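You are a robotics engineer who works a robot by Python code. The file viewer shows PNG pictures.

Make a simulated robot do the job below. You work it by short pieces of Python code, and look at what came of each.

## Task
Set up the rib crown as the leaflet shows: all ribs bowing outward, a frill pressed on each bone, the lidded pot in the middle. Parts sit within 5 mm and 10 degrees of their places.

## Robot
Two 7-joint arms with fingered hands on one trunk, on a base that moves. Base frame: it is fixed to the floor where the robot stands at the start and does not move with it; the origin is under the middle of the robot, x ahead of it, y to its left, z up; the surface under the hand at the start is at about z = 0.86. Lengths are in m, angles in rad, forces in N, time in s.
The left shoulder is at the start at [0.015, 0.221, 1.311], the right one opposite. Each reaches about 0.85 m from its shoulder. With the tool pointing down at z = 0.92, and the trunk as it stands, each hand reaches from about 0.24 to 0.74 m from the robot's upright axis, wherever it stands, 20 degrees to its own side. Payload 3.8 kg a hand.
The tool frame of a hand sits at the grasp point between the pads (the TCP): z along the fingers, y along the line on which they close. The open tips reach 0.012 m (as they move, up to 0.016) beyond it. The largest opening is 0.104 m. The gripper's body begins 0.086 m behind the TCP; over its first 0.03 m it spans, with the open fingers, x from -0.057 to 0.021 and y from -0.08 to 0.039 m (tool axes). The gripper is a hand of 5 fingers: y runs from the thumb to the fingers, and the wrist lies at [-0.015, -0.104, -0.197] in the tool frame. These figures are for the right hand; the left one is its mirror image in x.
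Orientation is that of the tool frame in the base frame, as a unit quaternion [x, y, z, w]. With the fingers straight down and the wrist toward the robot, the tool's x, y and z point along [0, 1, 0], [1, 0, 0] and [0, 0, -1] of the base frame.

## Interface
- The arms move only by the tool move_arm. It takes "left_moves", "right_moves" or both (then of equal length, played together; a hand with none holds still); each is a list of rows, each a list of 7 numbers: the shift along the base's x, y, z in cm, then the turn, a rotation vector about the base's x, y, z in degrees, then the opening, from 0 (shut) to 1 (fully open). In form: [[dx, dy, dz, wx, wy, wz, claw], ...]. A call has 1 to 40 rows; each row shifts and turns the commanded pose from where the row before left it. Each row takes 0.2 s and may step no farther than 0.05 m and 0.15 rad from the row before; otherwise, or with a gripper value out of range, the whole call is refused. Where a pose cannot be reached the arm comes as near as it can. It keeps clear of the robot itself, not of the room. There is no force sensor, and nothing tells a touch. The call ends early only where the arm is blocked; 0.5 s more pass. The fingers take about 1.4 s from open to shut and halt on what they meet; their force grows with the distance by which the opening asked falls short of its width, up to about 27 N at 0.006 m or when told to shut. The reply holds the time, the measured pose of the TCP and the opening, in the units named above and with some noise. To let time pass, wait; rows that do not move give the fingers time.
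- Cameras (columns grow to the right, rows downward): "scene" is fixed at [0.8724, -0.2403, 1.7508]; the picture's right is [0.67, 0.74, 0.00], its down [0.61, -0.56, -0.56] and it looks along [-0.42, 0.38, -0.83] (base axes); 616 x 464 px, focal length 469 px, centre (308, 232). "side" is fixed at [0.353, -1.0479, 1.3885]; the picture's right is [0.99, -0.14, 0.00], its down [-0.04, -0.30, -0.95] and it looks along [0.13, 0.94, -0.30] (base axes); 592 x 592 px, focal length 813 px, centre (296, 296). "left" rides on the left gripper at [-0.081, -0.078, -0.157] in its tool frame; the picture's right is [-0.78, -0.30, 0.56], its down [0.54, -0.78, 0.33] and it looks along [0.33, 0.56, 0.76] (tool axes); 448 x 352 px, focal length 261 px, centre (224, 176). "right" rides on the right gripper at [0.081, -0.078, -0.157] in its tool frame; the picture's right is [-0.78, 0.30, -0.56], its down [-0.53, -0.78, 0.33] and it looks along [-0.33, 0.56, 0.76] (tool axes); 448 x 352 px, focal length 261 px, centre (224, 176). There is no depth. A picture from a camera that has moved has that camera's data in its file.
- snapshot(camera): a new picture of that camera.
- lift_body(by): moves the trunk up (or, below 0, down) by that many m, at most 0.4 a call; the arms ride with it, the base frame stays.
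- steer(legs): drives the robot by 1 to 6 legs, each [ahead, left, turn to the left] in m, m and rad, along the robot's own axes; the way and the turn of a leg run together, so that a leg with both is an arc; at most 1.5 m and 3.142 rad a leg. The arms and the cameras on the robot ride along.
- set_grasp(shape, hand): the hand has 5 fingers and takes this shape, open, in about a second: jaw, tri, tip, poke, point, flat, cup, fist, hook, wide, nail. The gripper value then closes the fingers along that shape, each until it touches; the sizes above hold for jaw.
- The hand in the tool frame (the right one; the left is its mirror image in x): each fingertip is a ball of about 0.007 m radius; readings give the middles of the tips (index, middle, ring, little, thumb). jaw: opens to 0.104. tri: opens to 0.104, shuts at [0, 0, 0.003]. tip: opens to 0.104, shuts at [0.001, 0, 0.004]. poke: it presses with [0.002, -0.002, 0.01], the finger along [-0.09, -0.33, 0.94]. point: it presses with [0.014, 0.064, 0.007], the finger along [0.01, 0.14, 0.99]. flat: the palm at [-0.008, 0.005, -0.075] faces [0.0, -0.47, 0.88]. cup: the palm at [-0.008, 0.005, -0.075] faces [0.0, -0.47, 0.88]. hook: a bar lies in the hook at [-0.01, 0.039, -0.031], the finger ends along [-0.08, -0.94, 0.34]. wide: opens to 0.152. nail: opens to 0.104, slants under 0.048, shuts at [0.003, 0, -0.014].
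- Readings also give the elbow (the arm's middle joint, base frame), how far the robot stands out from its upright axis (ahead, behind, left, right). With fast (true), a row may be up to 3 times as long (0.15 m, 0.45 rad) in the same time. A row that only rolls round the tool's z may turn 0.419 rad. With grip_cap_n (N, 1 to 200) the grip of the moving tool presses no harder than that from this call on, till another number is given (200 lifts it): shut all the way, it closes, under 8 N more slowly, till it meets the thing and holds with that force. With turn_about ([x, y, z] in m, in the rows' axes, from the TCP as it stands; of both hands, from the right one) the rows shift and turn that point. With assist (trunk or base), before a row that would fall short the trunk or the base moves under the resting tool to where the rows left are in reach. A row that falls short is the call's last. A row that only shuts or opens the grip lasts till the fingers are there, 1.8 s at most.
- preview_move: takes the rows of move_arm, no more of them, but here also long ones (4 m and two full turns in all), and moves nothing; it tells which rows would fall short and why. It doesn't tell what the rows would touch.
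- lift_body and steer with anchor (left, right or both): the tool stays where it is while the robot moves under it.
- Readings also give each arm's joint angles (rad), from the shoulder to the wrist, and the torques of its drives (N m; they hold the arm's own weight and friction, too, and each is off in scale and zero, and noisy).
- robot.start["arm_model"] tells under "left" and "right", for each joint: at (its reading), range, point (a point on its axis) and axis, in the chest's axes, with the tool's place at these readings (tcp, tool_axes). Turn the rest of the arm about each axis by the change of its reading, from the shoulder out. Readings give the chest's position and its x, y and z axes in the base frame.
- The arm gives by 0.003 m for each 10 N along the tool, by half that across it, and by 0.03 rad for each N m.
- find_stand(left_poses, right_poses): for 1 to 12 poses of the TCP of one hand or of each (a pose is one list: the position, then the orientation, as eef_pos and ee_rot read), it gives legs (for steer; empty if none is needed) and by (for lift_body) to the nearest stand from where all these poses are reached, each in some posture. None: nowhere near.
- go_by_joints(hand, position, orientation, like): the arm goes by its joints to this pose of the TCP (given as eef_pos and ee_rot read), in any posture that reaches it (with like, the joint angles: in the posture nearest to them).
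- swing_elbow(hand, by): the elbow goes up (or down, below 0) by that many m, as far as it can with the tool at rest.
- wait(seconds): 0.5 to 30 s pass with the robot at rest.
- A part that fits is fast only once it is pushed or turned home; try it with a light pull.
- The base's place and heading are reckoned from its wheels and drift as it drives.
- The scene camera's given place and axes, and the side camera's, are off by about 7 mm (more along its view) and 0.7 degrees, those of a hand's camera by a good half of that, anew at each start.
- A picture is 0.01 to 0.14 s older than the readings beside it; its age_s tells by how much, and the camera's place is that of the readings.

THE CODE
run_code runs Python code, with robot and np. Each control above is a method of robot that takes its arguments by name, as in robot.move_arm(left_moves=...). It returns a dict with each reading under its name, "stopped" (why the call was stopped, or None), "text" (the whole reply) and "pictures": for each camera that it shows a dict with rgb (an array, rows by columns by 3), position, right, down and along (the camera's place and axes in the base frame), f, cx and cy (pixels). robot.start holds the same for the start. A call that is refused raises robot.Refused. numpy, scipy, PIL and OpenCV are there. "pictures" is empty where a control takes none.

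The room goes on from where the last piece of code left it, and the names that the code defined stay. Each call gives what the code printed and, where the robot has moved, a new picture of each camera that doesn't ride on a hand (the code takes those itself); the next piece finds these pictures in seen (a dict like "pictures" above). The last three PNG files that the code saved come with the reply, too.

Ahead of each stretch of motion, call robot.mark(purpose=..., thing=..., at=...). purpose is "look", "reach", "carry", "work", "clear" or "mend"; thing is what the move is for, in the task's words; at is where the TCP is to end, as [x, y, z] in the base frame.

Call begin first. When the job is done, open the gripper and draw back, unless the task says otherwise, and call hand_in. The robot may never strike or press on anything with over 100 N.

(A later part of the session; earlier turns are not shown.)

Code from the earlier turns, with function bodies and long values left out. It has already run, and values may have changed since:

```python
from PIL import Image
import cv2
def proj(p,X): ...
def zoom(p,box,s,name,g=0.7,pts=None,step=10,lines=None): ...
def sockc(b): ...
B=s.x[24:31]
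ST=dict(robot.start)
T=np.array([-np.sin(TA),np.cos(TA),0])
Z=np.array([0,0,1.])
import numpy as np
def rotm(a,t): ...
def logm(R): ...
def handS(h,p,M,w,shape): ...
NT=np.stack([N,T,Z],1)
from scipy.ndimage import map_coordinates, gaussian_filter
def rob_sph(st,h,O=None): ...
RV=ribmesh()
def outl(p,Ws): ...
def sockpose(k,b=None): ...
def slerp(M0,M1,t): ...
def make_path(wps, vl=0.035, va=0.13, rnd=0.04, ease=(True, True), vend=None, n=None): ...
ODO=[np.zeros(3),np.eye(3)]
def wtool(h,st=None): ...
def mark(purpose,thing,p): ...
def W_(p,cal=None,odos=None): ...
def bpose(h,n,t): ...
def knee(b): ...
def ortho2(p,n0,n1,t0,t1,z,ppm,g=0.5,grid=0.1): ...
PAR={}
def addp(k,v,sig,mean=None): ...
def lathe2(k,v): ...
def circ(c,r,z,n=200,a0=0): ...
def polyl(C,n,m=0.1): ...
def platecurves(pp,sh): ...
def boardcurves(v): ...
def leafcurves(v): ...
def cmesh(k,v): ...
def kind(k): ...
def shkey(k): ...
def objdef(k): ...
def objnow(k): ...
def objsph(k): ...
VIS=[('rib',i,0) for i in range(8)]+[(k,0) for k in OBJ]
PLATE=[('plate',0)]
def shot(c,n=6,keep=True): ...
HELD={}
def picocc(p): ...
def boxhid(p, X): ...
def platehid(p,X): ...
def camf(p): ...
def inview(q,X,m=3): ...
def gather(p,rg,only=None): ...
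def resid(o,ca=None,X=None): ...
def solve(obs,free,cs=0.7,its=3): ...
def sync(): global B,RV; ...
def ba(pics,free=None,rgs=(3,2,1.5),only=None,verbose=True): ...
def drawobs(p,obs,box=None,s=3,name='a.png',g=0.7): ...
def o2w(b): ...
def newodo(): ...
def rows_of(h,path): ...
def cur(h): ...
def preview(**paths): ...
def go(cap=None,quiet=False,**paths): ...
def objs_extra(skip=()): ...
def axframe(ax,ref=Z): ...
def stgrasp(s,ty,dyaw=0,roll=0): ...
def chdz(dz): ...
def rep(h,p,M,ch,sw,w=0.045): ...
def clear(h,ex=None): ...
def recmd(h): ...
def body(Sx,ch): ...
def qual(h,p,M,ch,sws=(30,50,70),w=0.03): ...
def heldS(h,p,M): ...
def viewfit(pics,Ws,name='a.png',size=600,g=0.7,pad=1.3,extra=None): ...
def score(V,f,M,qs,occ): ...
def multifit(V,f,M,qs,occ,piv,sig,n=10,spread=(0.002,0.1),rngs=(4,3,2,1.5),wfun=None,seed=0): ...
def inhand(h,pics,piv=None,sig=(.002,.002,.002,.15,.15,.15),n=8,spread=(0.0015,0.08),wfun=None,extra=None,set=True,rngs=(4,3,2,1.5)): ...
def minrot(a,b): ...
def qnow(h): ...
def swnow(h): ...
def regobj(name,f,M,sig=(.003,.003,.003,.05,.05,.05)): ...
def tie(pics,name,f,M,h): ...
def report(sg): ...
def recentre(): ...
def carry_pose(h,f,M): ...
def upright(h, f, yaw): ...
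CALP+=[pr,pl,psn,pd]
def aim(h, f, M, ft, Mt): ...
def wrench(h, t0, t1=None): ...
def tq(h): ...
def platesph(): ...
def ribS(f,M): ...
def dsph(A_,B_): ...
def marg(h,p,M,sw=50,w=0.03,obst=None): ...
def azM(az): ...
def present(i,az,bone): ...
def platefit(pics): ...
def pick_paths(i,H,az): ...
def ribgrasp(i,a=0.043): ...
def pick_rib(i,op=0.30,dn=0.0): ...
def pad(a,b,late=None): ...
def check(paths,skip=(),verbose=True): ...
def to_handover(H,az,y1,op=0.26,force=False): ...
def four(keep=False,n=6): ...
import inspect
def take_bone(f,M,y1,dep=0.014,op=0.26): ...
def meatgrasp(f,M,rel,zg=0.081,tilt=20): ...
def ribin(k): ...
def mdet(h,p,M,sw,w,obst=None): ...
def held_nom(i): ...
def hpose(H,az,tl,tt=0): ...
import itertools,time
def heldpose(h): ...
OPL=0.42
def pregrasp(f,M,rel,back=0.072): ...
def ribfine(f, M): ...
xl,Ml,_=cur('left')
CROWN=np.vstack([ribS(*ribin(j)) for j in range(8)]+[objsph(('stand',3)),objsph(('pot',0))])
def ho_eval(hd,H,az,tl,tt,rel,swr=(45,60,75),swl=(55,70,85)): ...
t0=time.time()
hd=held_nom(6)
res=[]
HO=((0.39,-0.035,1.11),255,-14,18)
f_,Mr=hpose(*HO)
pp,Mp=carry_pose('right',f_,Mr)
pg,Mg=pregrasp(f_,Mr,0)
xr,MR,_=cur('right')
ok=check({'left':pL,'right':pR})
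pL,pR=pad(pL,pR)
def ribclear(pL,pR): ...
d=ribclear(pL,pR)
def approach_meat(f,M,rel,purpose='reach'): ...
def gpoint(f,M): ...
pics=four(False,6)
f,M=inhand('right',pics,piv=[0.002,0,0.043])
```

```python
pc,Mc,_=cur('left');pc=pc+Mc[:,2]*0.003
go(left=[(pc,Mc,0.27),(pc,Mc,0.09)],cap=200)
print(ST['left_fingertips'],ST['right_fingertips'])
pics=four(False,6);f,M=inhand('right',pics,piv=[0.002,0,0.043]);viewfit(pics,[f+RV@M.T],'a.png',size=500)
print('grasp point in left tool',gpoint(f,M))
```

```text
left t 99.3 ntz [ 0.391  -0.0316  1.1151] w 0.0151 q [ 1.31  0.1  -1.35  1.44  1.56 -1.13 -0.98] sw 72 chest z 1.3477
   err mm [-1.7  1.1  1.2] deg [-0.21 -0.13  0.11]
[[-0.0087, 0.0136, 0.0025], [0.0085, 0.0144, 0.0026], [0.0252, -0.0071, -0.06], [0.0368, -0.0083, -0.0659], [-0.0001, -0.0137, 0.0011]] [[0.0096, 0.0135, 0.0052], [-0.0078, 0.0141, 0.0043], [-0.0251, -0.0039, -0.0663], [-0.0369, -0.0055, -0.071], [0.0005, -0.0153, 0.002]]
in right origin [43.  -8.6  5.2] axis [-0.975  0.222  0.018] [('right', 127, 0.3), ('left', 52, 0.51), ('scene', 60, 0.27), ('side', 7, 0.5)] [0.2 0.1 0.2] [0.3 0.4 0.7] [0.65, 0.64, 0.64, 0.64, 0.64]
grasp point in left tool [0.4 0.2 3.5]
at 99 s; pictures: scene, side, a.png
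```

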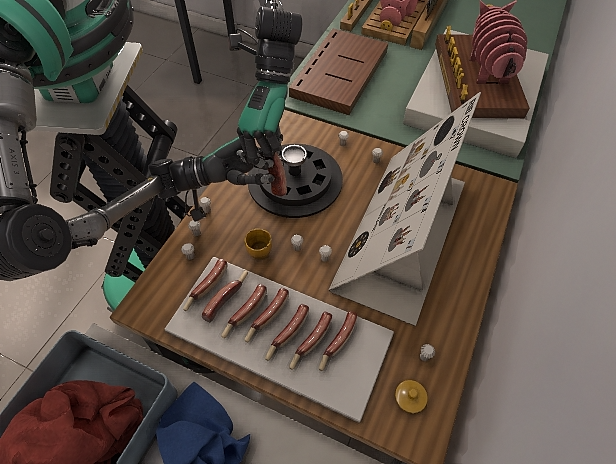

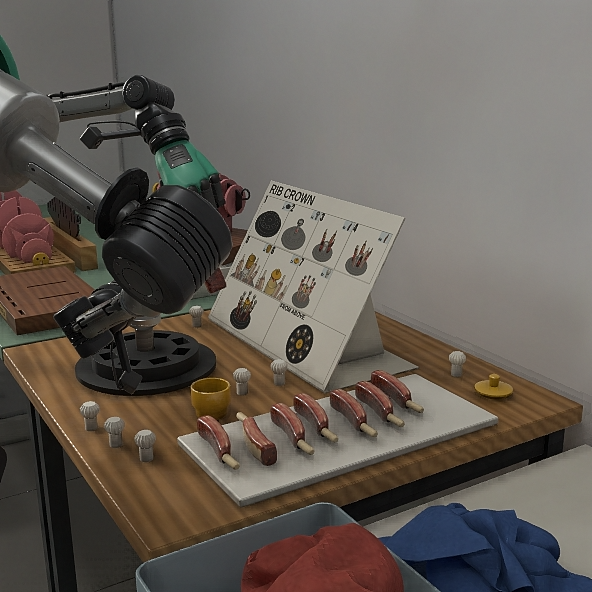

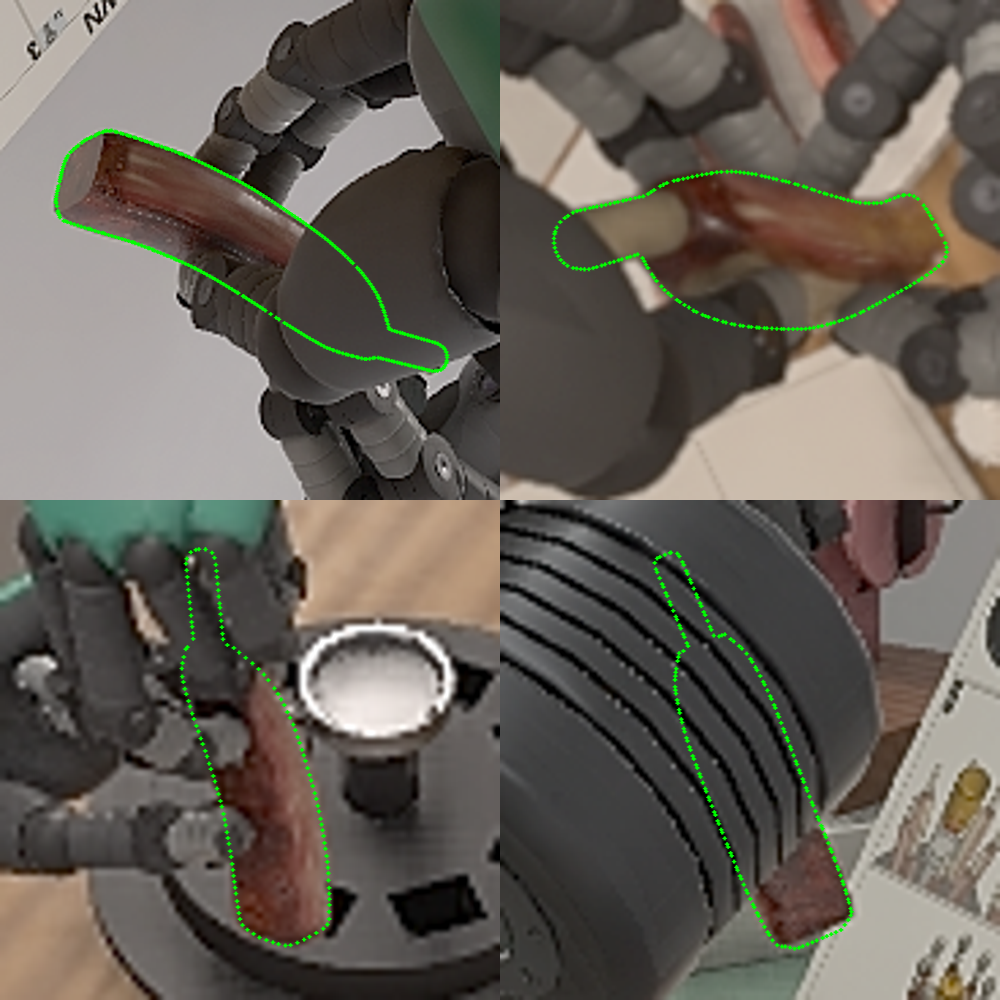

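```python
def swap_to_left(f,M):
    x,Mt=wtool('left');HELD['left']=('rib',Mt.T@(f-x),Mt.T@M);HELD.pop('right',None)
def turnM(Ma,Mb,s,daz):
    # blend two rib frames, turning about the vertical by daz (deg) on the way
    Rz=rotm(Z,np.radians(daz));return rotm(Z,np.radians(daz*s))@slerp(Ma,Rz.T@Mb,s)
def azof(M): v=M[:,0]@NT;return np.degrees(np.arctan2(v[1],v[0]))
def plan_carry(k,daz,nxt,hov=0.012,zfly=1.0,gl=0.09,via=None):
    f,M=heldpose('left');fs,Ms=sockpose(k);fs=fs+Z*hov;d0=azof(Ms)-azof(M);daz=d0+360*np.round((daz-d0)/360)
    xl,Ml,_=cur('left');top=np.r_[fs[:2],zfly];mid=np.r_[((f+top)/2)[:2],max(zfly+0.012,(f[2]+zfly)/2)] if via is None else via
    W=[(xl,Ml,gl)]+[(*carry_pose('left',a,turnM(M,Ms,s,daz)),gl) for a,s in(((f*0.5+mid*0.5),0.25),(mid,0.5),((mid+top)/2,0.72),(top,0.93),(fs+Z*(zfly-fs[2])*0.45,1),(fs,1))]
    pL=make_path(W,vl=0.035,va=0.14,rnd=0.02)
    xr,MR,_=cur('right');b=xr-MR[:,2]*0.04;op=0.32
    if nxt is None: c,Mg=PARK;hv=c
    else: c,Mg=ribgrasp(nxt);hv=c+Z*0.055
    pR=make_path([(xr,MR,op),(b,MR,op),(b-T*0.06+Z*0.012,slerp(MR,Mg,0.25),op),(hv*0.8+b*0.2+Z*0.05,slerp(MR,Mg,0.85),0.30),(hv,Mg,0.30)],vl=0.035,va=0.14,rnd=0.015)
    pL=[(xl,Ml,gl)]*3+pL
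    return pL,pR,[(xr,MR,op)]
swap_to_left(f,M)
pL,pR,pO=plan_carry(1,150,6)
print(check({'left':pL,'right':pR}))
a_,b_=pad(pL,pR);print(np.round([dsph(handS('right',p,M_,o*.104,'tri'),ribfine(r+Rr@HELD['left'][1],Rr@HELD['left'][2])) for(p,M_,o),(r,Rr,_) in zip(b_,a_)],3))
```

```text
left 26 {'jm': (0.427, 21)} [ 1.2   0.33 -1.45  1.39  0.94 -1.47  1.53] 76
  held clear [0.105 0.105 0.108 0.115 0.109 0.088 0.07  0.051 0.037 0.03  0.034 0.02  0.01 ]
right 21 {'body': (0.039, 4), 'parts': (0.008, 1), 'jm': (0.17, 6)} [ 0.69  0.95 -0.86  1.33  0.64 -0.93  0.88] 75
  hands apart min 0.005 at 0
True
[0.007 0.022 0.018 0.012 0.019 0.03  0.028 0.035 0.04  0.05  0.07  0.084 0.068 0.065 0.079 0.107 0.143 0.185 0.223 0.253 0.273 0.285 0.294 0.301 0.306 0.307]
at 99 s; pictures: scene, side
```

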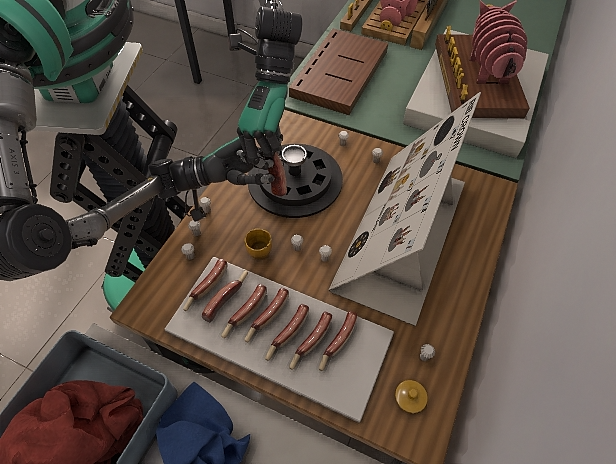

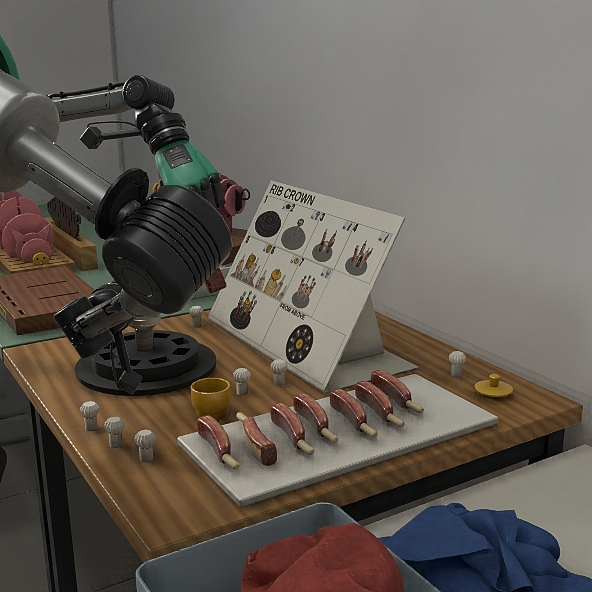

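```python
def plan_carry(k,daz,nxt,hov=0.012,zfly=1.0,gl=0.09,via=None,wait=2):
    f,M=heldpose('left');fs,Ms=sockpose(k);fs=fs+Z*hov;d0=azof(Ms)-azof(M);daz=d0+360*np.round((daz-d0)/360)
    xr,MR,_=cur('right');u=MR[:,2];f1=f+u*0.036
    xl,Ml,_=cur('left');top=np.r_[fs[:2],zfly];mid=np.r_[((f1+top)/2)[:2],max(zfly+0.012,(f1[2]+zfly)/2)] if via is None else via
    W=[(xl,Ml,gl),(xl+u*0.036,Ml,gl)]+[(*carry_pose('left',a,turnM(M,Ms,s,daz)),gl) for a,s in(((f1*0.5+mid*0.5),0.2),(mid,0.45),((mid+top)/2,0.7),(top,0.93),(fs+Z*(zfly-fs[2])*0.45,1),(fs,1))]
    pL=make_path(W,vl=0.035,va=0.14,rnd=0.018)
    uh=u*[1,1,0];uh/=np.linalg.norm(uh);b=xr-uh*0.008;op=0.32
    if nxt is None: c,Mg=PARK;hv=c
    else: c,Mg=ribgrasp(nxt);hv=c+Z*0.055
    pR=[(xr,MR,op)]*wait+make_path([(xr,MR,op),(b+Z*0.006,slerp(MR,Mg,0.05),op),(b-T*0.06+Z*0.015,slerp(MR,Mg,0.3),op),(hv*0.8+b*0.2+Z*0.05,slerp(MR,Mg,0.85),0.30),(hv,Mg,0.30)],vl=0.035,va=0.14,rnd=0.015)
    return pL,pR,[(xr,MR,op)]
def ribclearR(pL,pR):
    a_,b_=pad(pL,pR);return np.round([dsph(handS('right',p,M_,o*.104,'tri'),ribfine(r+Rr@HELD['left'][1],Rr@HELD['left'][2])) for(p,M_,o),(r,Rr,_) in zip(b_,a_)],3)
pL,pR,pO=plan_carry(1,150,6)
ok=check({'left':pL,'right':pR});d=ribclearR(pL,pR);print(ok,d)
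if ok and d[2:].min()>0.008:
    mark('clear','rib',pO[0][0]);go(right=pO,quiet=True);print(ST['left_fingertips'],ST['right_grip_width'])
    mark('carry','rib',pL[-1][0]);go(left=pL,right=pR);print(ST['left_fingertips'])
    pics=four(False,6)[1:];f,M=inhand('left',pics,piv=[0.0123,0,0.081],sig=(.002,.002,.002,.1,.1,.1));viewfit(pics,[f+RV@M.T],'a.png',size=500,extra=np.vstack([sockc(k) for k in range(8)]) if False else None)
```

```text
left 25 {'jm': (0.41, 1)} [ 1.23  0.33 -1.49  1.39  0.97 -1.45  1.54] 78
  held clear [0.111 0.124 0.124 0.118 0.097 0.078 0.06  0.047 0.036 0.034 0.029 0.018 0.005]
right 22 {'parts': (0.026, 2), 'jm': (0.142, 7)} [ 0.69  0.95 -0.86  1.33  0.64 -0.93  0.88] 75
  hands apart min 0.005 at 0
True [0.007 0.02  0.015 0.01  0.014 0.026 0.036 0.053 0.065 0.07  0.079 0.099 0.112 0.103 0.105 0.119 0.147 0.183 0.223 0.258 0.281 0.295 0.302 0.306 0.307]
[[-0.0092, 0.0146, 0.0045], [0.0085, 0.0144, 0.0026], [0.0247, -0.0042, -0.065], [0.0366, -0.005, -0.0705], [-0.0001, -0.0137, 0.0011]] 0.0351
left t 106.3 ntz [0.4104 0.1832 0.9949] w 0.0143 q [ 1.23  0.33 -1.48  1.4   0.97 -1.46  1.54] sw 78 chest z 1.3476
   err mm [-1.5 -0.4  1.5] deg [-0.13 -0.1   0.24]
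right t 106.3 ntz [ 0.626  -0.2003  0.9491] w 0.0328 q [ 0.7   0.96 -0.88  1.34  0.64 -0.93  0.89] sw 75 chest z 1.3476
   err mm [-0.1  0.7  2. ] deg [-0.26 -0.02  0.03]
[[-0.0092, 0.0134, 0.0035], [0.0094, 0.0127, 0.0026], [0.0247, -0.0042, -0.065], [0.0366, -0.005, -0.0705], [0.0011, -0.0146, 0.0014]]
in left origin [ 5.5 16.1 81.9] axis [-0.044 -0.346 -0.937] [('left', 78, 0.42), ('scene', 64, 0.41), ('side', 60, 0.35)] [0.4 0.4 0.4] [0.4 0.5 1.6] [0.52, 0.51, 0.51, 0.51, 0.5]
at 106 s; pictures: scene, side, a.png
```

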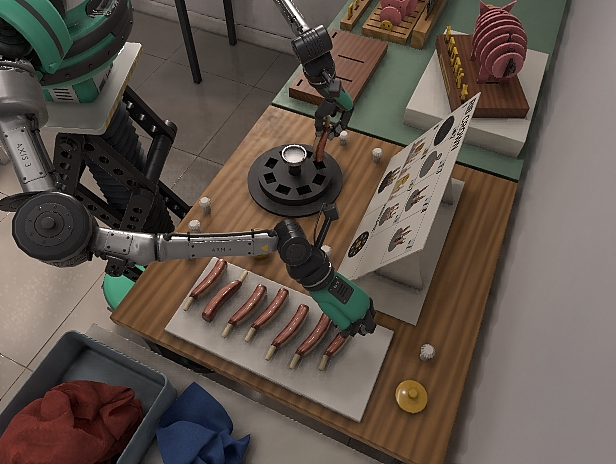

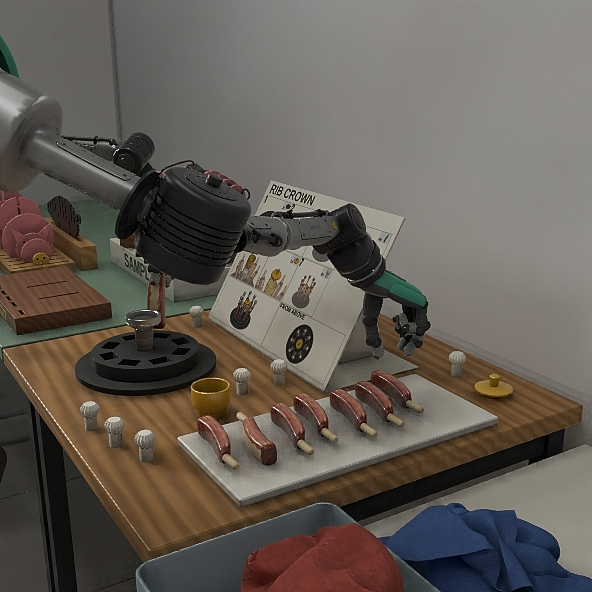

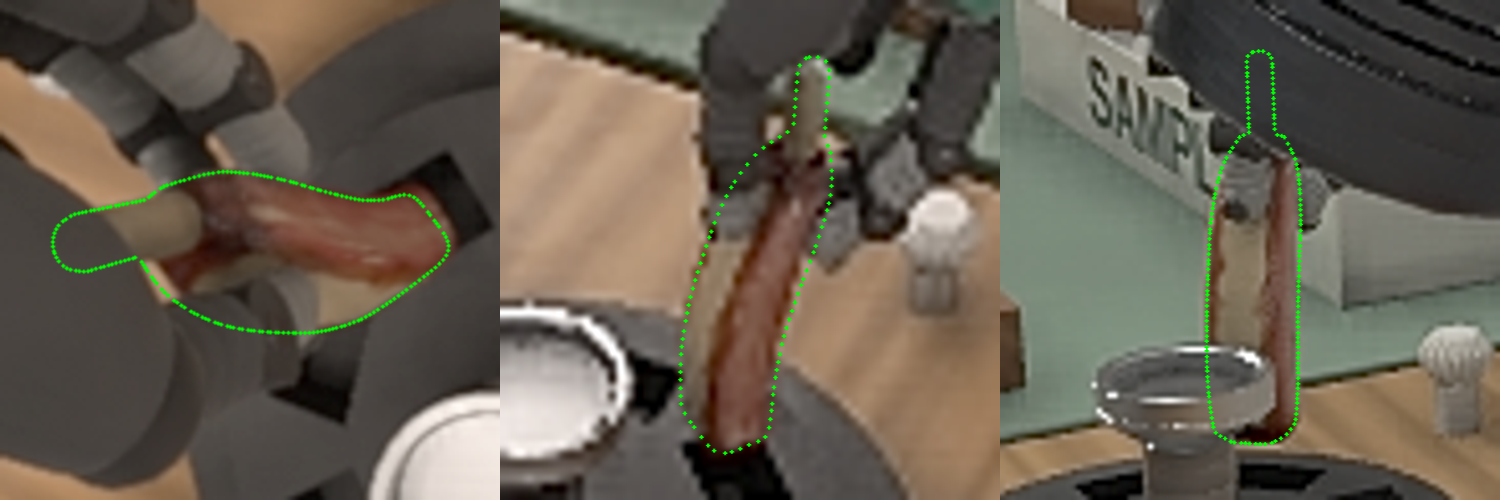

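```python
pics=four(False,8)
def sockpts(k,n=12):
    c,Ms=sockpose(k);C=np.array([c+Ms@[s*B[5]/2,t*B[6]/2,0] for s,t in[(-1,-1),(1,-1),(1,1),(-1,1)]]);return polyl(C,n,0.0)[0]
def viewins(pics,Ws,k,name='a.png',size=500,rad=0.035,g=0.6,ctr=None):
    ims=[];c3=sockpose(k)[0]+Z*0.012 if ctr is None else ctr
    for p in pics:
        q=W_(p);c=proj(q,c3[None])[0];r=int(max(14,rad*q['f']/((c3-q['position'])@q['along'])));box=(int(c[0])-r,int(c[1])-r,int(c[0])+r,int(c[1])+r)
        pts=np.vstack([outl(q,Ws)]+([sockpts(k)] if k is not None else[]));ims.append(cv2.resize(zoom(q,box,size/(2*r),None,g,pts=pts,step=0),(size,size)))
    Image.fromarray(np.hstack(ims)).save(name)
kk=tie(pics,'ribh',f,M,'left');CALP+=pics
t0=time.time();obs,sg=ba(CALP,verbose=False);report(sg);print(time.time()-t0)
for p in pics:
    r=np.concatenate([resid(o) for o in obs if o['p'] is p]);print(p['cam'],len(r),np.median(np.abs(r)))
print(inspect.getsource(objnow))
```

```text
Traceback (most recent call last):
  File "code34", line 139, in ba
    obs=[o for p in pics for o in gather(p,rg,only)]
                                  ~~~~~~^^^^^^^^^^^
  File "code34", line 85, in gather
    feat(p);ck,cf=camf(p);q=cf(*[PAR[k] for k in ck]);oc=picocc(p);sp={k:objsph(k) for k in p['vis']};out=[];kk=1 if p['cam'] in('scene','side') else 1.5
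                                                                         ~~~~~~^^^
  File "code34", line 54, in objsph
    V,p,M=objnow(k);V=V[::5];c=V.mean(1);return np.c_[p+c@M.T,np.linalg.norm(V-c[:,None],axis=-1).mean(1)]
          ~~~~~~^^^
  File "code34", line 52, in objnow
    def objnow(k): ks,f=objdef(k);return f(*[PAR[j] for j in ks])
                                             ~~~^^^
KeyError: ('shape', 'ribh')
at 106 s; pictures: none, as the robot has not moved
```

```python
del CALP[-4:]
for p in pics: p['vis']=p['vis'][:-1]
kk=tie(pics,('rib',90),f,M,'left');CALP+=pics
t0=time.time();obs,sg=ba(CALP,verbose=False);report(sg);print(time.time()-t0)
for p in pics:
    r=np.concatenate([resid(o) for o in obs if o['p'] is p]);print(p['cam'],len(r),np.median(np.abs(r)))
_,f,M=objnow(kk);print(np.round(sg[kk]*1000,1))
B[:2]=PAR[PLATE[0]][:2];print(B,PAR[PLATE[0]],PAR['plateshape'])
viewins(pics[1:],[f+RV@M.T],1)
viewfit(pics[1:],[f+RV@M.T],'b.png',size=500)
```

```text
('cal', 'scene') [-0.4 -0.8 -1.9  6.6  1.1 -5.3] [0.7 0.7 0.5 0.6 0.6 0.5]
zr [887.6] [0.2]
ribshape [ -0.2   1.5   5.9  12.2  16.3  20.8   7.4   9.9   9.7   9.5   8.3   5.7   8.3  13.1  14.6  14.7  12.4   7.5  21.2   4.4 130.4 100.7] 
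zt [861.1] [0.2]
('shape', 'stand') [65.3 69.3 82.  82.  14.9 14.7 28.3 28.9 27. ] 
('shape', 'pot') [ 9.1 18.  25.7 41.4 45.1 21.9 22.1 26.9 28.2 26.4 26.1] 
('shape', 'lid') [ 4.4  9.   9.8 11.  10.9 23.9 29.8 14.  21.8 29.3 29.2 12.   6.2  7.3  7.1] 
('shape', 'frill') [18.4 19.2 26.4 31.2 34.3 38.5  8.7  9.1  9.1 12.8 13.5 12.1  8.8] 
('plate', 0) [ 280.1  258.  -377.1] [0.2 0.2 1.3]
plateshape [896.4  63.9  23.3  31.3  14.9  89.8 117.7 872.2] [0.2 0.1 0.1 0.2 0.2 0.1 0.1 0.3]
board [ 295.6  713.9 -340.7 -151.8  871.6    5.8] [0.3 0.3 0.5 0.3 0.3 1.1]
leaf [554.   90.7 865.2 527.2  11.4 420.8 301.2] [0.2 0.2 0.3 0.8 0.6 0.3 0.2]
('cal', 'side') [ 3.5 -5.2 -1.8 -0.   1.   8.4] [0.7 0.5 0.7 0.3 0.5 0.3]
('cal', 'left') [ 0.8 -2.9 -5.7 -1.8  1.9  5.9] [0.3 0.2 0.2 0.4 0.6 0.3]
('odo', 0) [-0. -0. -0.] [0. 0. 0.]
('cal', 'right') [ 2.7  1.  -0.   3.6  1.4 -2.8] [0.2 0.3 0.2 0.6 0.5 0.4]
('odo', 1) [-0.8 -1.1  3.8] [0.2 0.5 0.9]
('odo', 2) [-0.  -1.1  6.6] [0.2 0.6 0.9]
('odo', 3) [ 0.6 -0.2  3.1] [0.1 0.3 0.5]
25.5197594165802
right 412 0.283501386813062
left 630 0.21360302855939817
scene 1439 0.13060511546383283
side 1823 0.15840841469867184
[ 0.4  0.4  0.6 10.7 10.3 26.3]
[ 0.2801  0.258   0.8964  0.0639 -0.3771  0.0233  0.0313] [ 0.2801  0.258  -0.3771] [0.8964 0.0639 0.0233 0.0313 0.0149 0.0898 0.1177 0.8722]
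at 106 s; pictures: a.png, b.png
```

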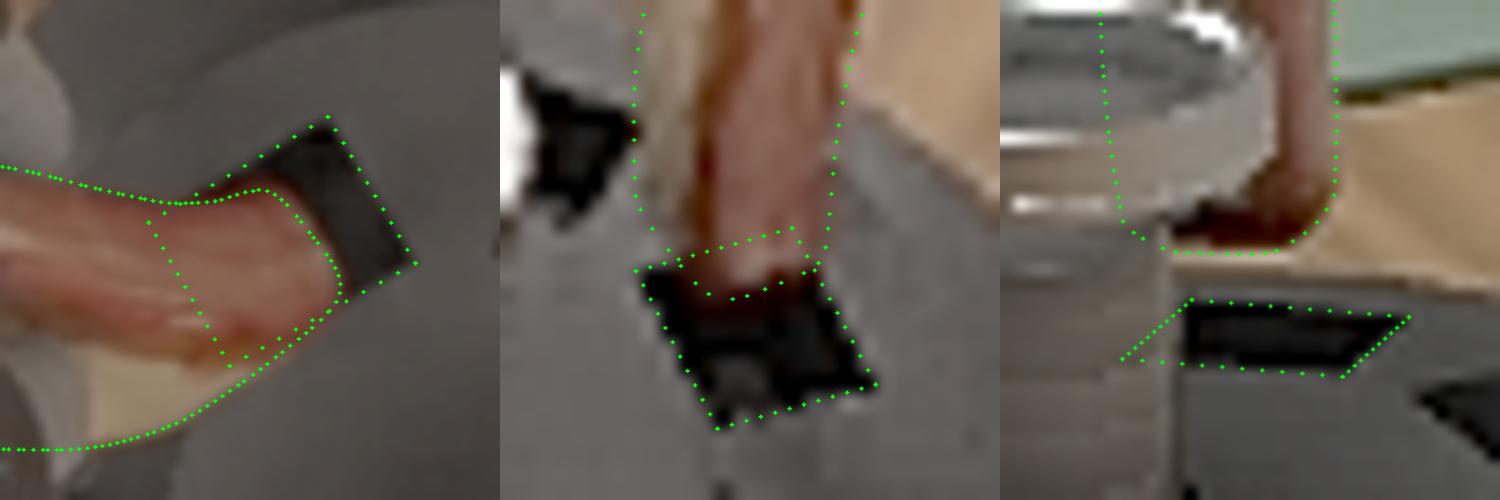

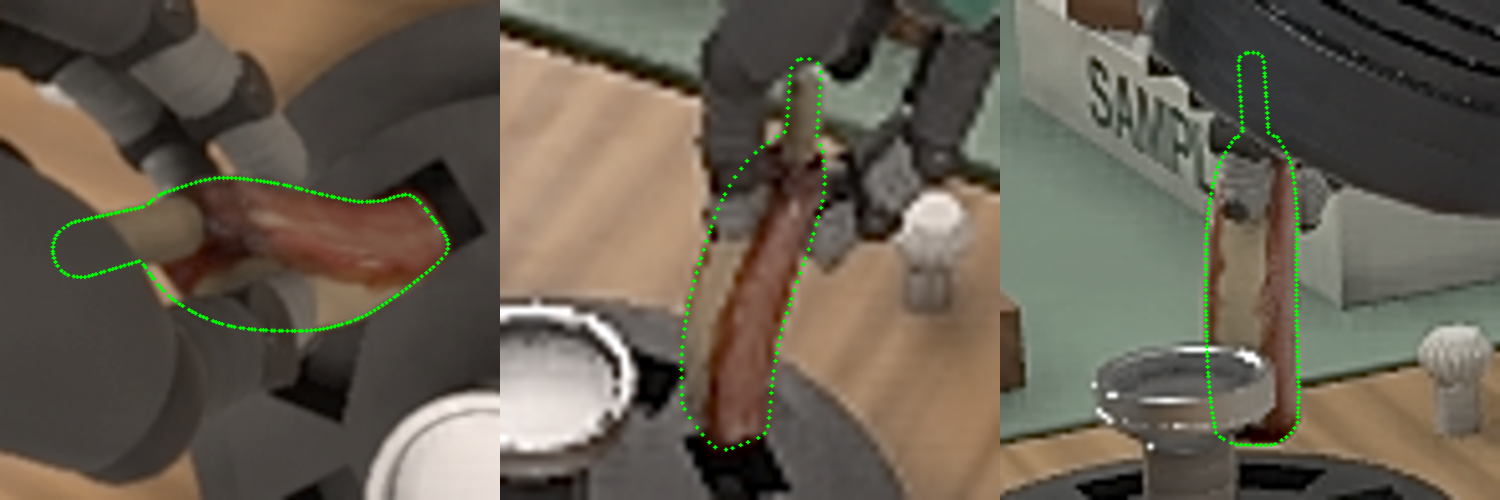

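```python
def redpic(p):
    q=dict(p);a=np.sqrt(p['rgb'].astype(np.float32)+4)*12;y=a.mean(-1)
    q['_f']=[gaussian_filter(c,0.6) for c in (y*0.35,(a[...,0]-a[...,1])*2.5,((a[...,0]+a[...,1])/2-a[...,2])*1.5)];return q
for p in pics: p['held']=dict(HELD)
def rel_sock(f,M,k):
    c,Ms=sockpose(k);print('foot rel socket (out,tan,up) mm',np.round(Ms.T@(f-c)*1000,1),'turn deg',np.round(np.degrees(logm(Ms.T@M)),1))
rel_sock(f,M,1)
f2,M2=inhand('left',[redpic(p) for p in pics[1:]],piv=[0.0123,0,0.081],sig=(.002,.002,.002,.1,.1,.1),n=14,set=False);rel_sock(f2,M2,1)
viewins(pics[1:],[f2+RV@M2.T],1,g=0.45)
viewfit(pics[1:],[f2+RV@M2.T],'b.png',size=500)
q=W_(pics[1]);c=proj(q,(f+M@[0.005,0,0.05])[None])[0].astype(int);a=pics[1]['rgb'][c[1]-50:c[1]+50,c[0]-75:c[0]+75].astype(float)
Image.fromarray(cv2.resize(np.clip((a/255)**0.6*300-20,0,255).astype(np.uint8),None,fx=9,fy=9,interpolation=cv2.INTER_CUBIC)).save('c.png')
```

```text
foot rel socket (out,tan,up) mm [-3.   2.9 15.4] turn deg [-0.2  0.8  8.5]
in left origin [ 3.1 16.6 82.2] axis [ 0.004 -0.345 -0.939] [('left', 87, 0.41), ('scene', 56, 0.25), ('side', 59, 0.36)] [0.5 0.5 0.4] [0.4 0.5 1.5] [0.52, 0.52, 0.51, 0.51, 0.51]
foot rel socket (out,tan,up) mm [-3.2  1.7 15.8] turn deg [-1.3  0.9  8.6]
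at 106 s; pictures: a.png, b.png, c.png
```

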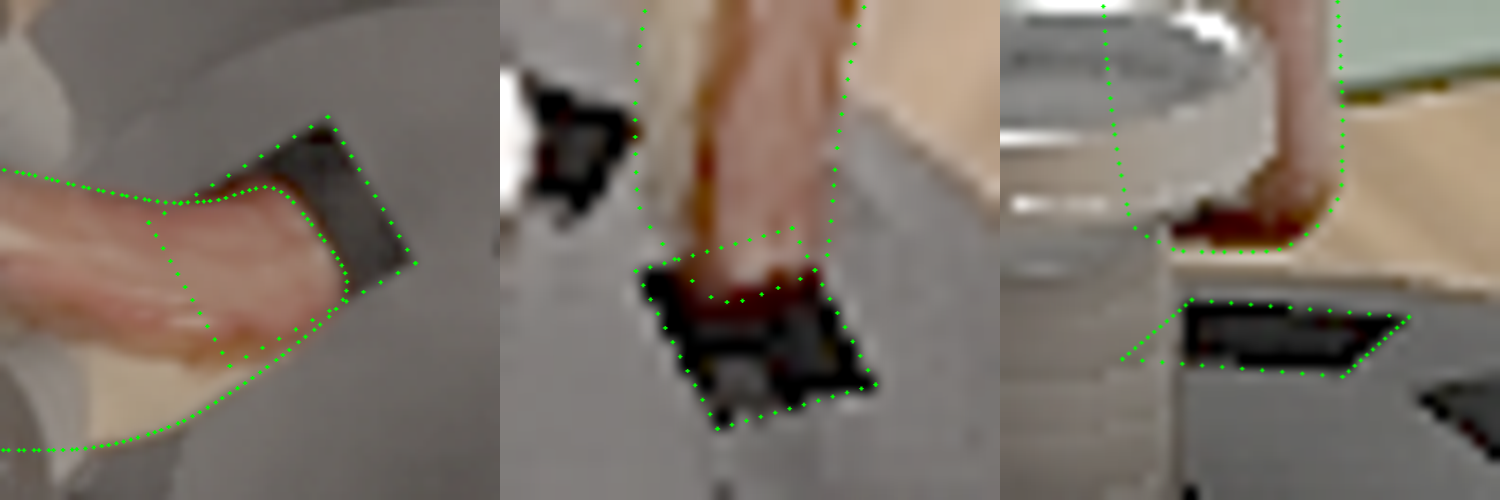

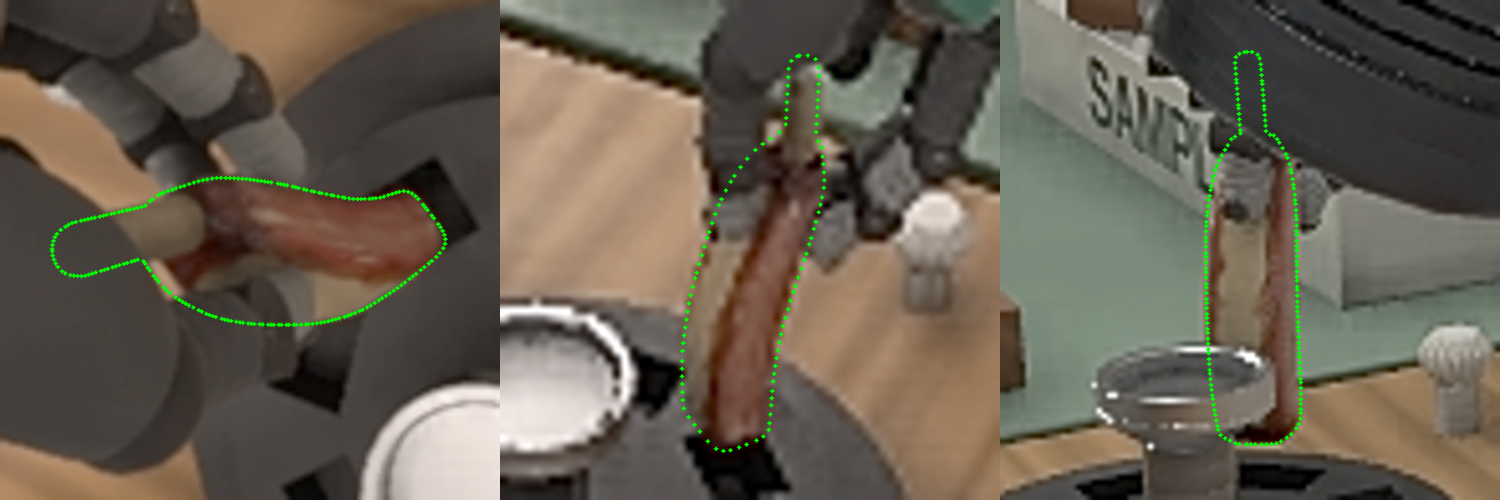

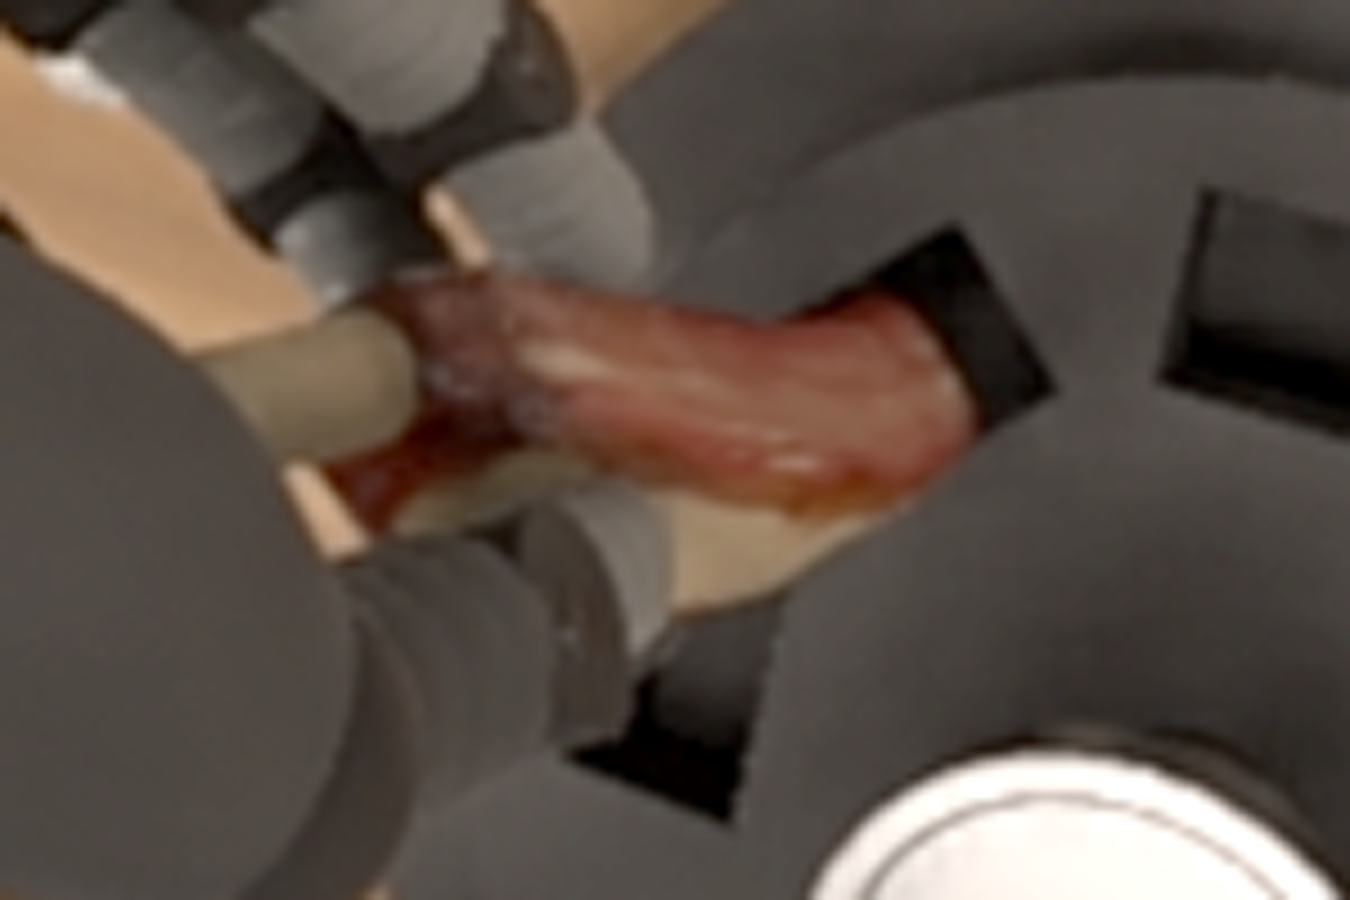

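```python
def blend(f,M,f2,M2,s=0.5): return f*(1-s)+f2*s,slerp(M,M2,s)
def measure_rib(k,n=8,show_=True):
    pics=[shot(c,6,False) for c in('left','scene','side')];kw=dict(piv=[0.0123,0,0.081],sig=(.0015,.0015,.0015,.06,.06,.08),n=n,set=False,spread=(0.001,0.04))
    ex=np.vstack([objsph(j) for j in VIS if j[-1]>0]+[platesph()[:0]]);wf=lambda p,v:(heldpose('left')[0][2]+v[:,2]>B[2]+0.002)*1.0
    a=inhand('left',pics,extra=ex,wfun=wf,**kw);b=inhand('left',[redpic(p) for p in pics],extra=ex,wfun=wf,**kw);rel_sock(*a,k);rel_sock(*b,k);f,M=blend(*a,*b);seth('left',f,M)
    if show_: viewins(pics,[f+RV@M.T],k,g=0.5)
    return f,M,pics
def seth(h,f,M):
    x,Mt=wtool(h);HELD[h]=(HELD[h][0],Mt.T@(f-x),Mt.T@M)
f,M=blend(f,M,f2,M2);M=rotm(Z,np.radians(-1))@M;seth('left',f,M)
def lower_to(k,dz,gl=0.09,vl=0.008,recmd_=True,off=(0,0),quiet=False):
    fs,Ms=sockpose(k);pt,Mt=carry_pose('left',fs+Z*dz+Ms@[off[0],off[1],0],Ms)
    if recmd_: recmd('left')
    x,M_,_=cur('left');mid=np.r_[pt[:2],x[2]*0.5+pt[2]*0.5]
    go(left=make_path([(x,M_,gl),(mid,Mt,gl),(pt,Mt,gl)],vl=vl,va=0.1,rnd=0.002),quiet=quiet);return pt,Mt
mark('carry','rib',carry_pose('left',*ribin(1))[0])
lower_to(1,0.004);f,M,pics=measure_rib(1);print(ST['left_fingertips'])
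```

```text
left t 107.7 ntz [0.4156 0.1818 0.9814] w 0.0145 q [ 1.22  0.31 -1.5   1.36  0.96 -1.4   1.42] sw 79 chest z 1.3476
   err mm [ 0.7  1.5 -2.1] deg [-0.11 -0.06 -0.08]
in left origin [ 3.  14.5 81.4] axis [-0.011 -0.347 -0.938] [('left', 97, 0.24), ('scene', 63, 0.17), ('side', 38, 0.1)] [0.4 0.5 0.7] [0.4 0.3 1.2] [0.67, 0.67, 0.67, 0.67, 0.66]
in left origin [ 2.2 14.  81.9] axis [-0.001 -0.341 -0.94 ] [('left', 99, 0.46), ('scene', 61, 0.22), ('side', 41, 0.25)] [0.4 0.5 0.7] [0.4 0.4 1.3] [0.58, 0.58, 0.58, 0.58, 0.58]
foot rel socket (out,tan,up) mm [-0.3  0.   3.6] turn deg [ 0.2 -0.1  0.8]
foot rel socket (out,tan,up) mm [-1.  -0.7  3.3] turn deg [-0.3  0.4  2.4]
[[-0.0092, 0.0134, 0.0035], [0.0101, 0.013, 0.0029], [0.0247, -0.0042, -0.065], [0.0366, -0.005, -0.0705], [0.0011, -0.0146, 0.0014]]
at 108 s; pictures: scene, side, a.png
```

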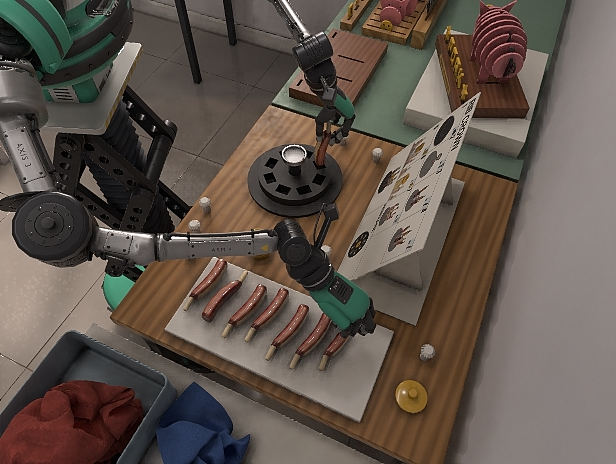

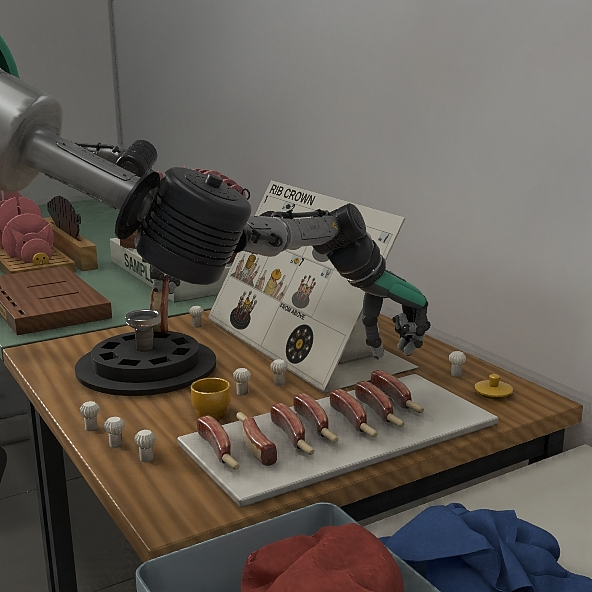

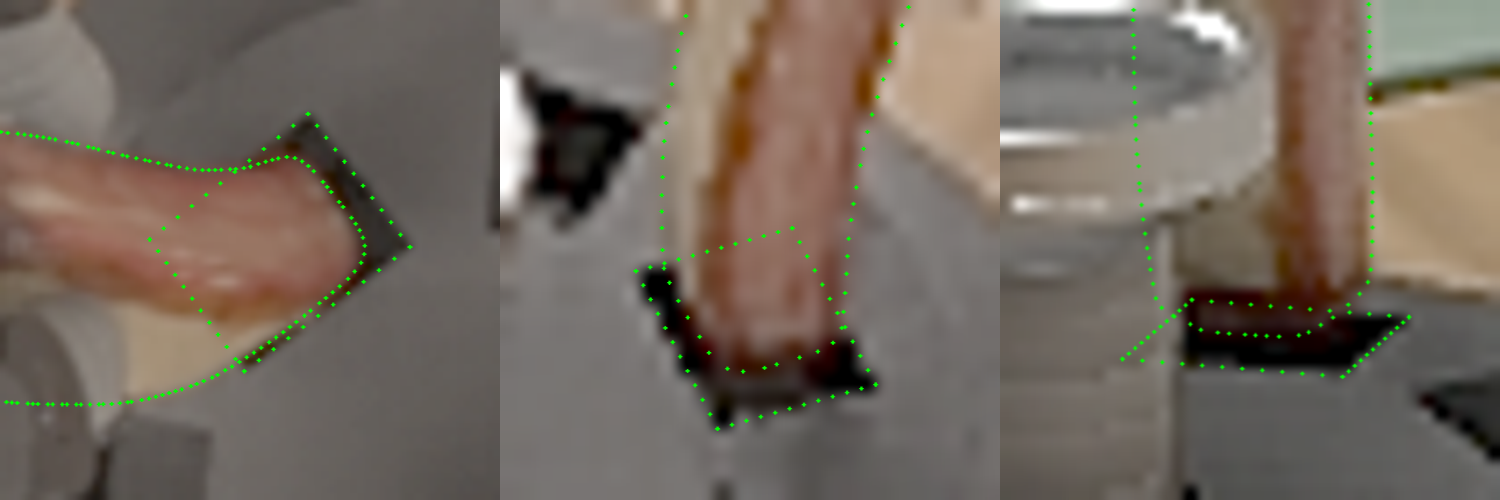

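```python
def down(dz,n,h='left',quiet=True):
    x,M_,o=cur(h);s=np.sin(np.pi*(np.arange(n)+0.5)/n)**0.5;s=np.cumsum(s)/s.sum();go(**{h:[(x-Z*dz*a,M_,o) for a in s]},quiet=quiet)
def footrel(k):
    f,M=heldpose('left');c,Ms=sockpose(k);return np.round(Ms.T@(f-c)*1000,1)
t0=tq('left');down(0.009,3);w=wrench('left',t0);print(footrel(1),w,ST['left_fingertips'])
if w[0][2]>-4:
    down(0.0155,4);print(footrel(1),wrench('left',t0),ST['left_fingertips'])
f,M,pics=measure_rib(1)
```

```text
[-1.7 -0.8 -4.4] (array([-2.5,  0.3,  0. ]), array([-0.  , -0.7 ,  0.06])) [[-0.0092, 0.0134, 0.0035], [0.0101, 0.013, 0.0029], [0.0247, -0.0042, -0.065], [0.0366, -0.005, -0.0705], [0.0011, -0.0146, 0.0014]]
[ -0.4  -0.8 -20. ] (array([-3.3,  0.6,  0.3]), array([-0.06, -0.81,  0.04])) [[-0.0077, 0.0135, 0.0028], [0.0101, 0.013, 0.0029], [0.0247, -0.0042, -0.065], [0.0366, -0.005, -0.0705], [0.0015, -0.0146, 0.0021]]
in left origin [ 3.8 14.8 81.4] axis [-0.021 -0.351 -0.936] [('left', 55, 0.16), ('scene', 39, 0.16), ('side', 34, 0.15)] [0.4 0.5 1.2] [0.9 0.7 1.7] [0.57, 0.56, 0.56, 0.56, 0.56]
in left origin [ 3.4 13.9 79.5] axis [-0.027 -0.352 -0.935] [('left', 54, 0.24), ('scene', 40, 0.18), ('side', 33, 0.2)] [0.4 0.5 1.2] [1.  0.7 1.7] [0.52, 0.5, 0.5, 0.5, 0.49]
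foot rel socket (out,tan,up) mm [  0.3   0.4 -19.9] turn deg [ 0.6 -0.5  3.6]
foot rel socket (out,tan,up) mm [  0.1  -0.  -17.8] turn deg [ 1.  -0.6  4.6]
at 110 s; pictures: scene, side, a.png
```

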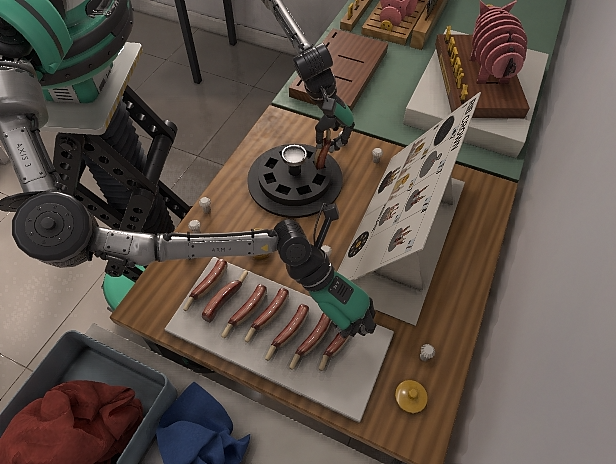

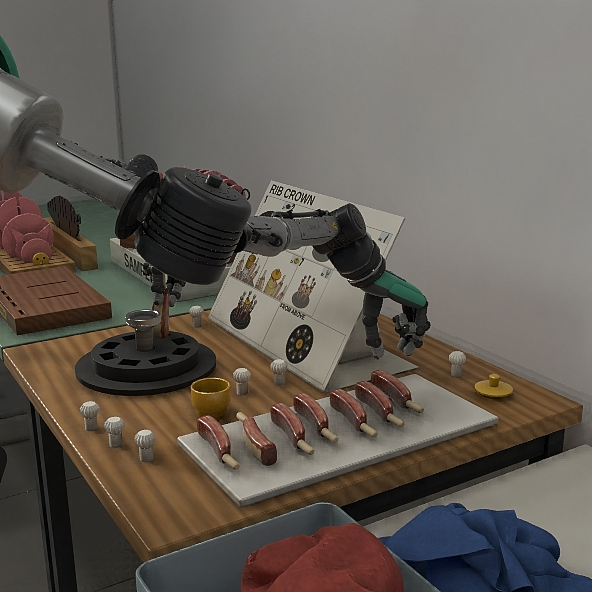

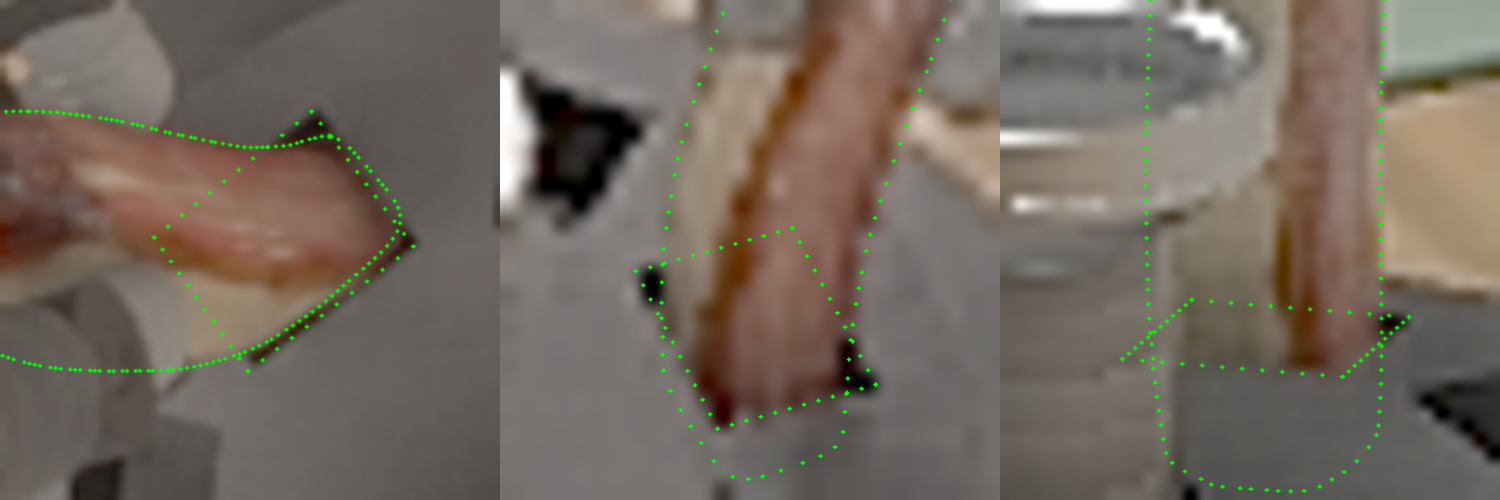

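```python
mark('work','rib',carry_pose('left',*ribin(1))[0])
t1=tq('left');z0=wtool('left')[0][2]
down(0.008,3);print(footrel(1),round((wtool('left')[0][2]-z0)*1000,1),wrench('left',t1),ST['left_fingertips'])
f,M,pics=measure_rib(1)
```

```text
[  0.3  -0.8 -22.7] -3.8 (array([ 4.3, -3. , -6.7]), array([0.56, 0.84, 0.15])) [[-0.009, 0.0135, 0.0038], [0.0101, 0.013, 0.0029], [0.0247, -0.0042, -0.065], [0.0366, -0.005, -0.0705], [0.0011, -0.0155, 0.0021]]
in left origin [ 5.1 14.5 79.5] axis [-0.034 -0.351 -0.936] [('left', 47, 0.17), ('scene', 36, 0.16), ('side', 33, 0.09)] [0.3 0.5 1.2] [0.9 0.7 1.8] [0.52, 0.51, 0.51, 0.51, 0.5]
in left origin [ 5.  13.7 78.6] axis [-0.046 -0.348 -0.936] [('left', 51, 0.24), ('scene', 37, 0.11), ('side', 35, 0.22)] [0.4 0.5 1.2] [1.  0.8 1.9] [0.5, 0.49, 0.49, 0.48, 0.47]
foot rel socket (out,tan,up) mm [  0.9   0.7 -21.9] turn deg [ 1.3 -0.7  3. ]
foot rel socket (out,tan,up) mm [  0.4   0.6 -20.8] turn deg [ 2.  -0.7  5.7]
at 111 s; pictures: scene, side, a.png
```

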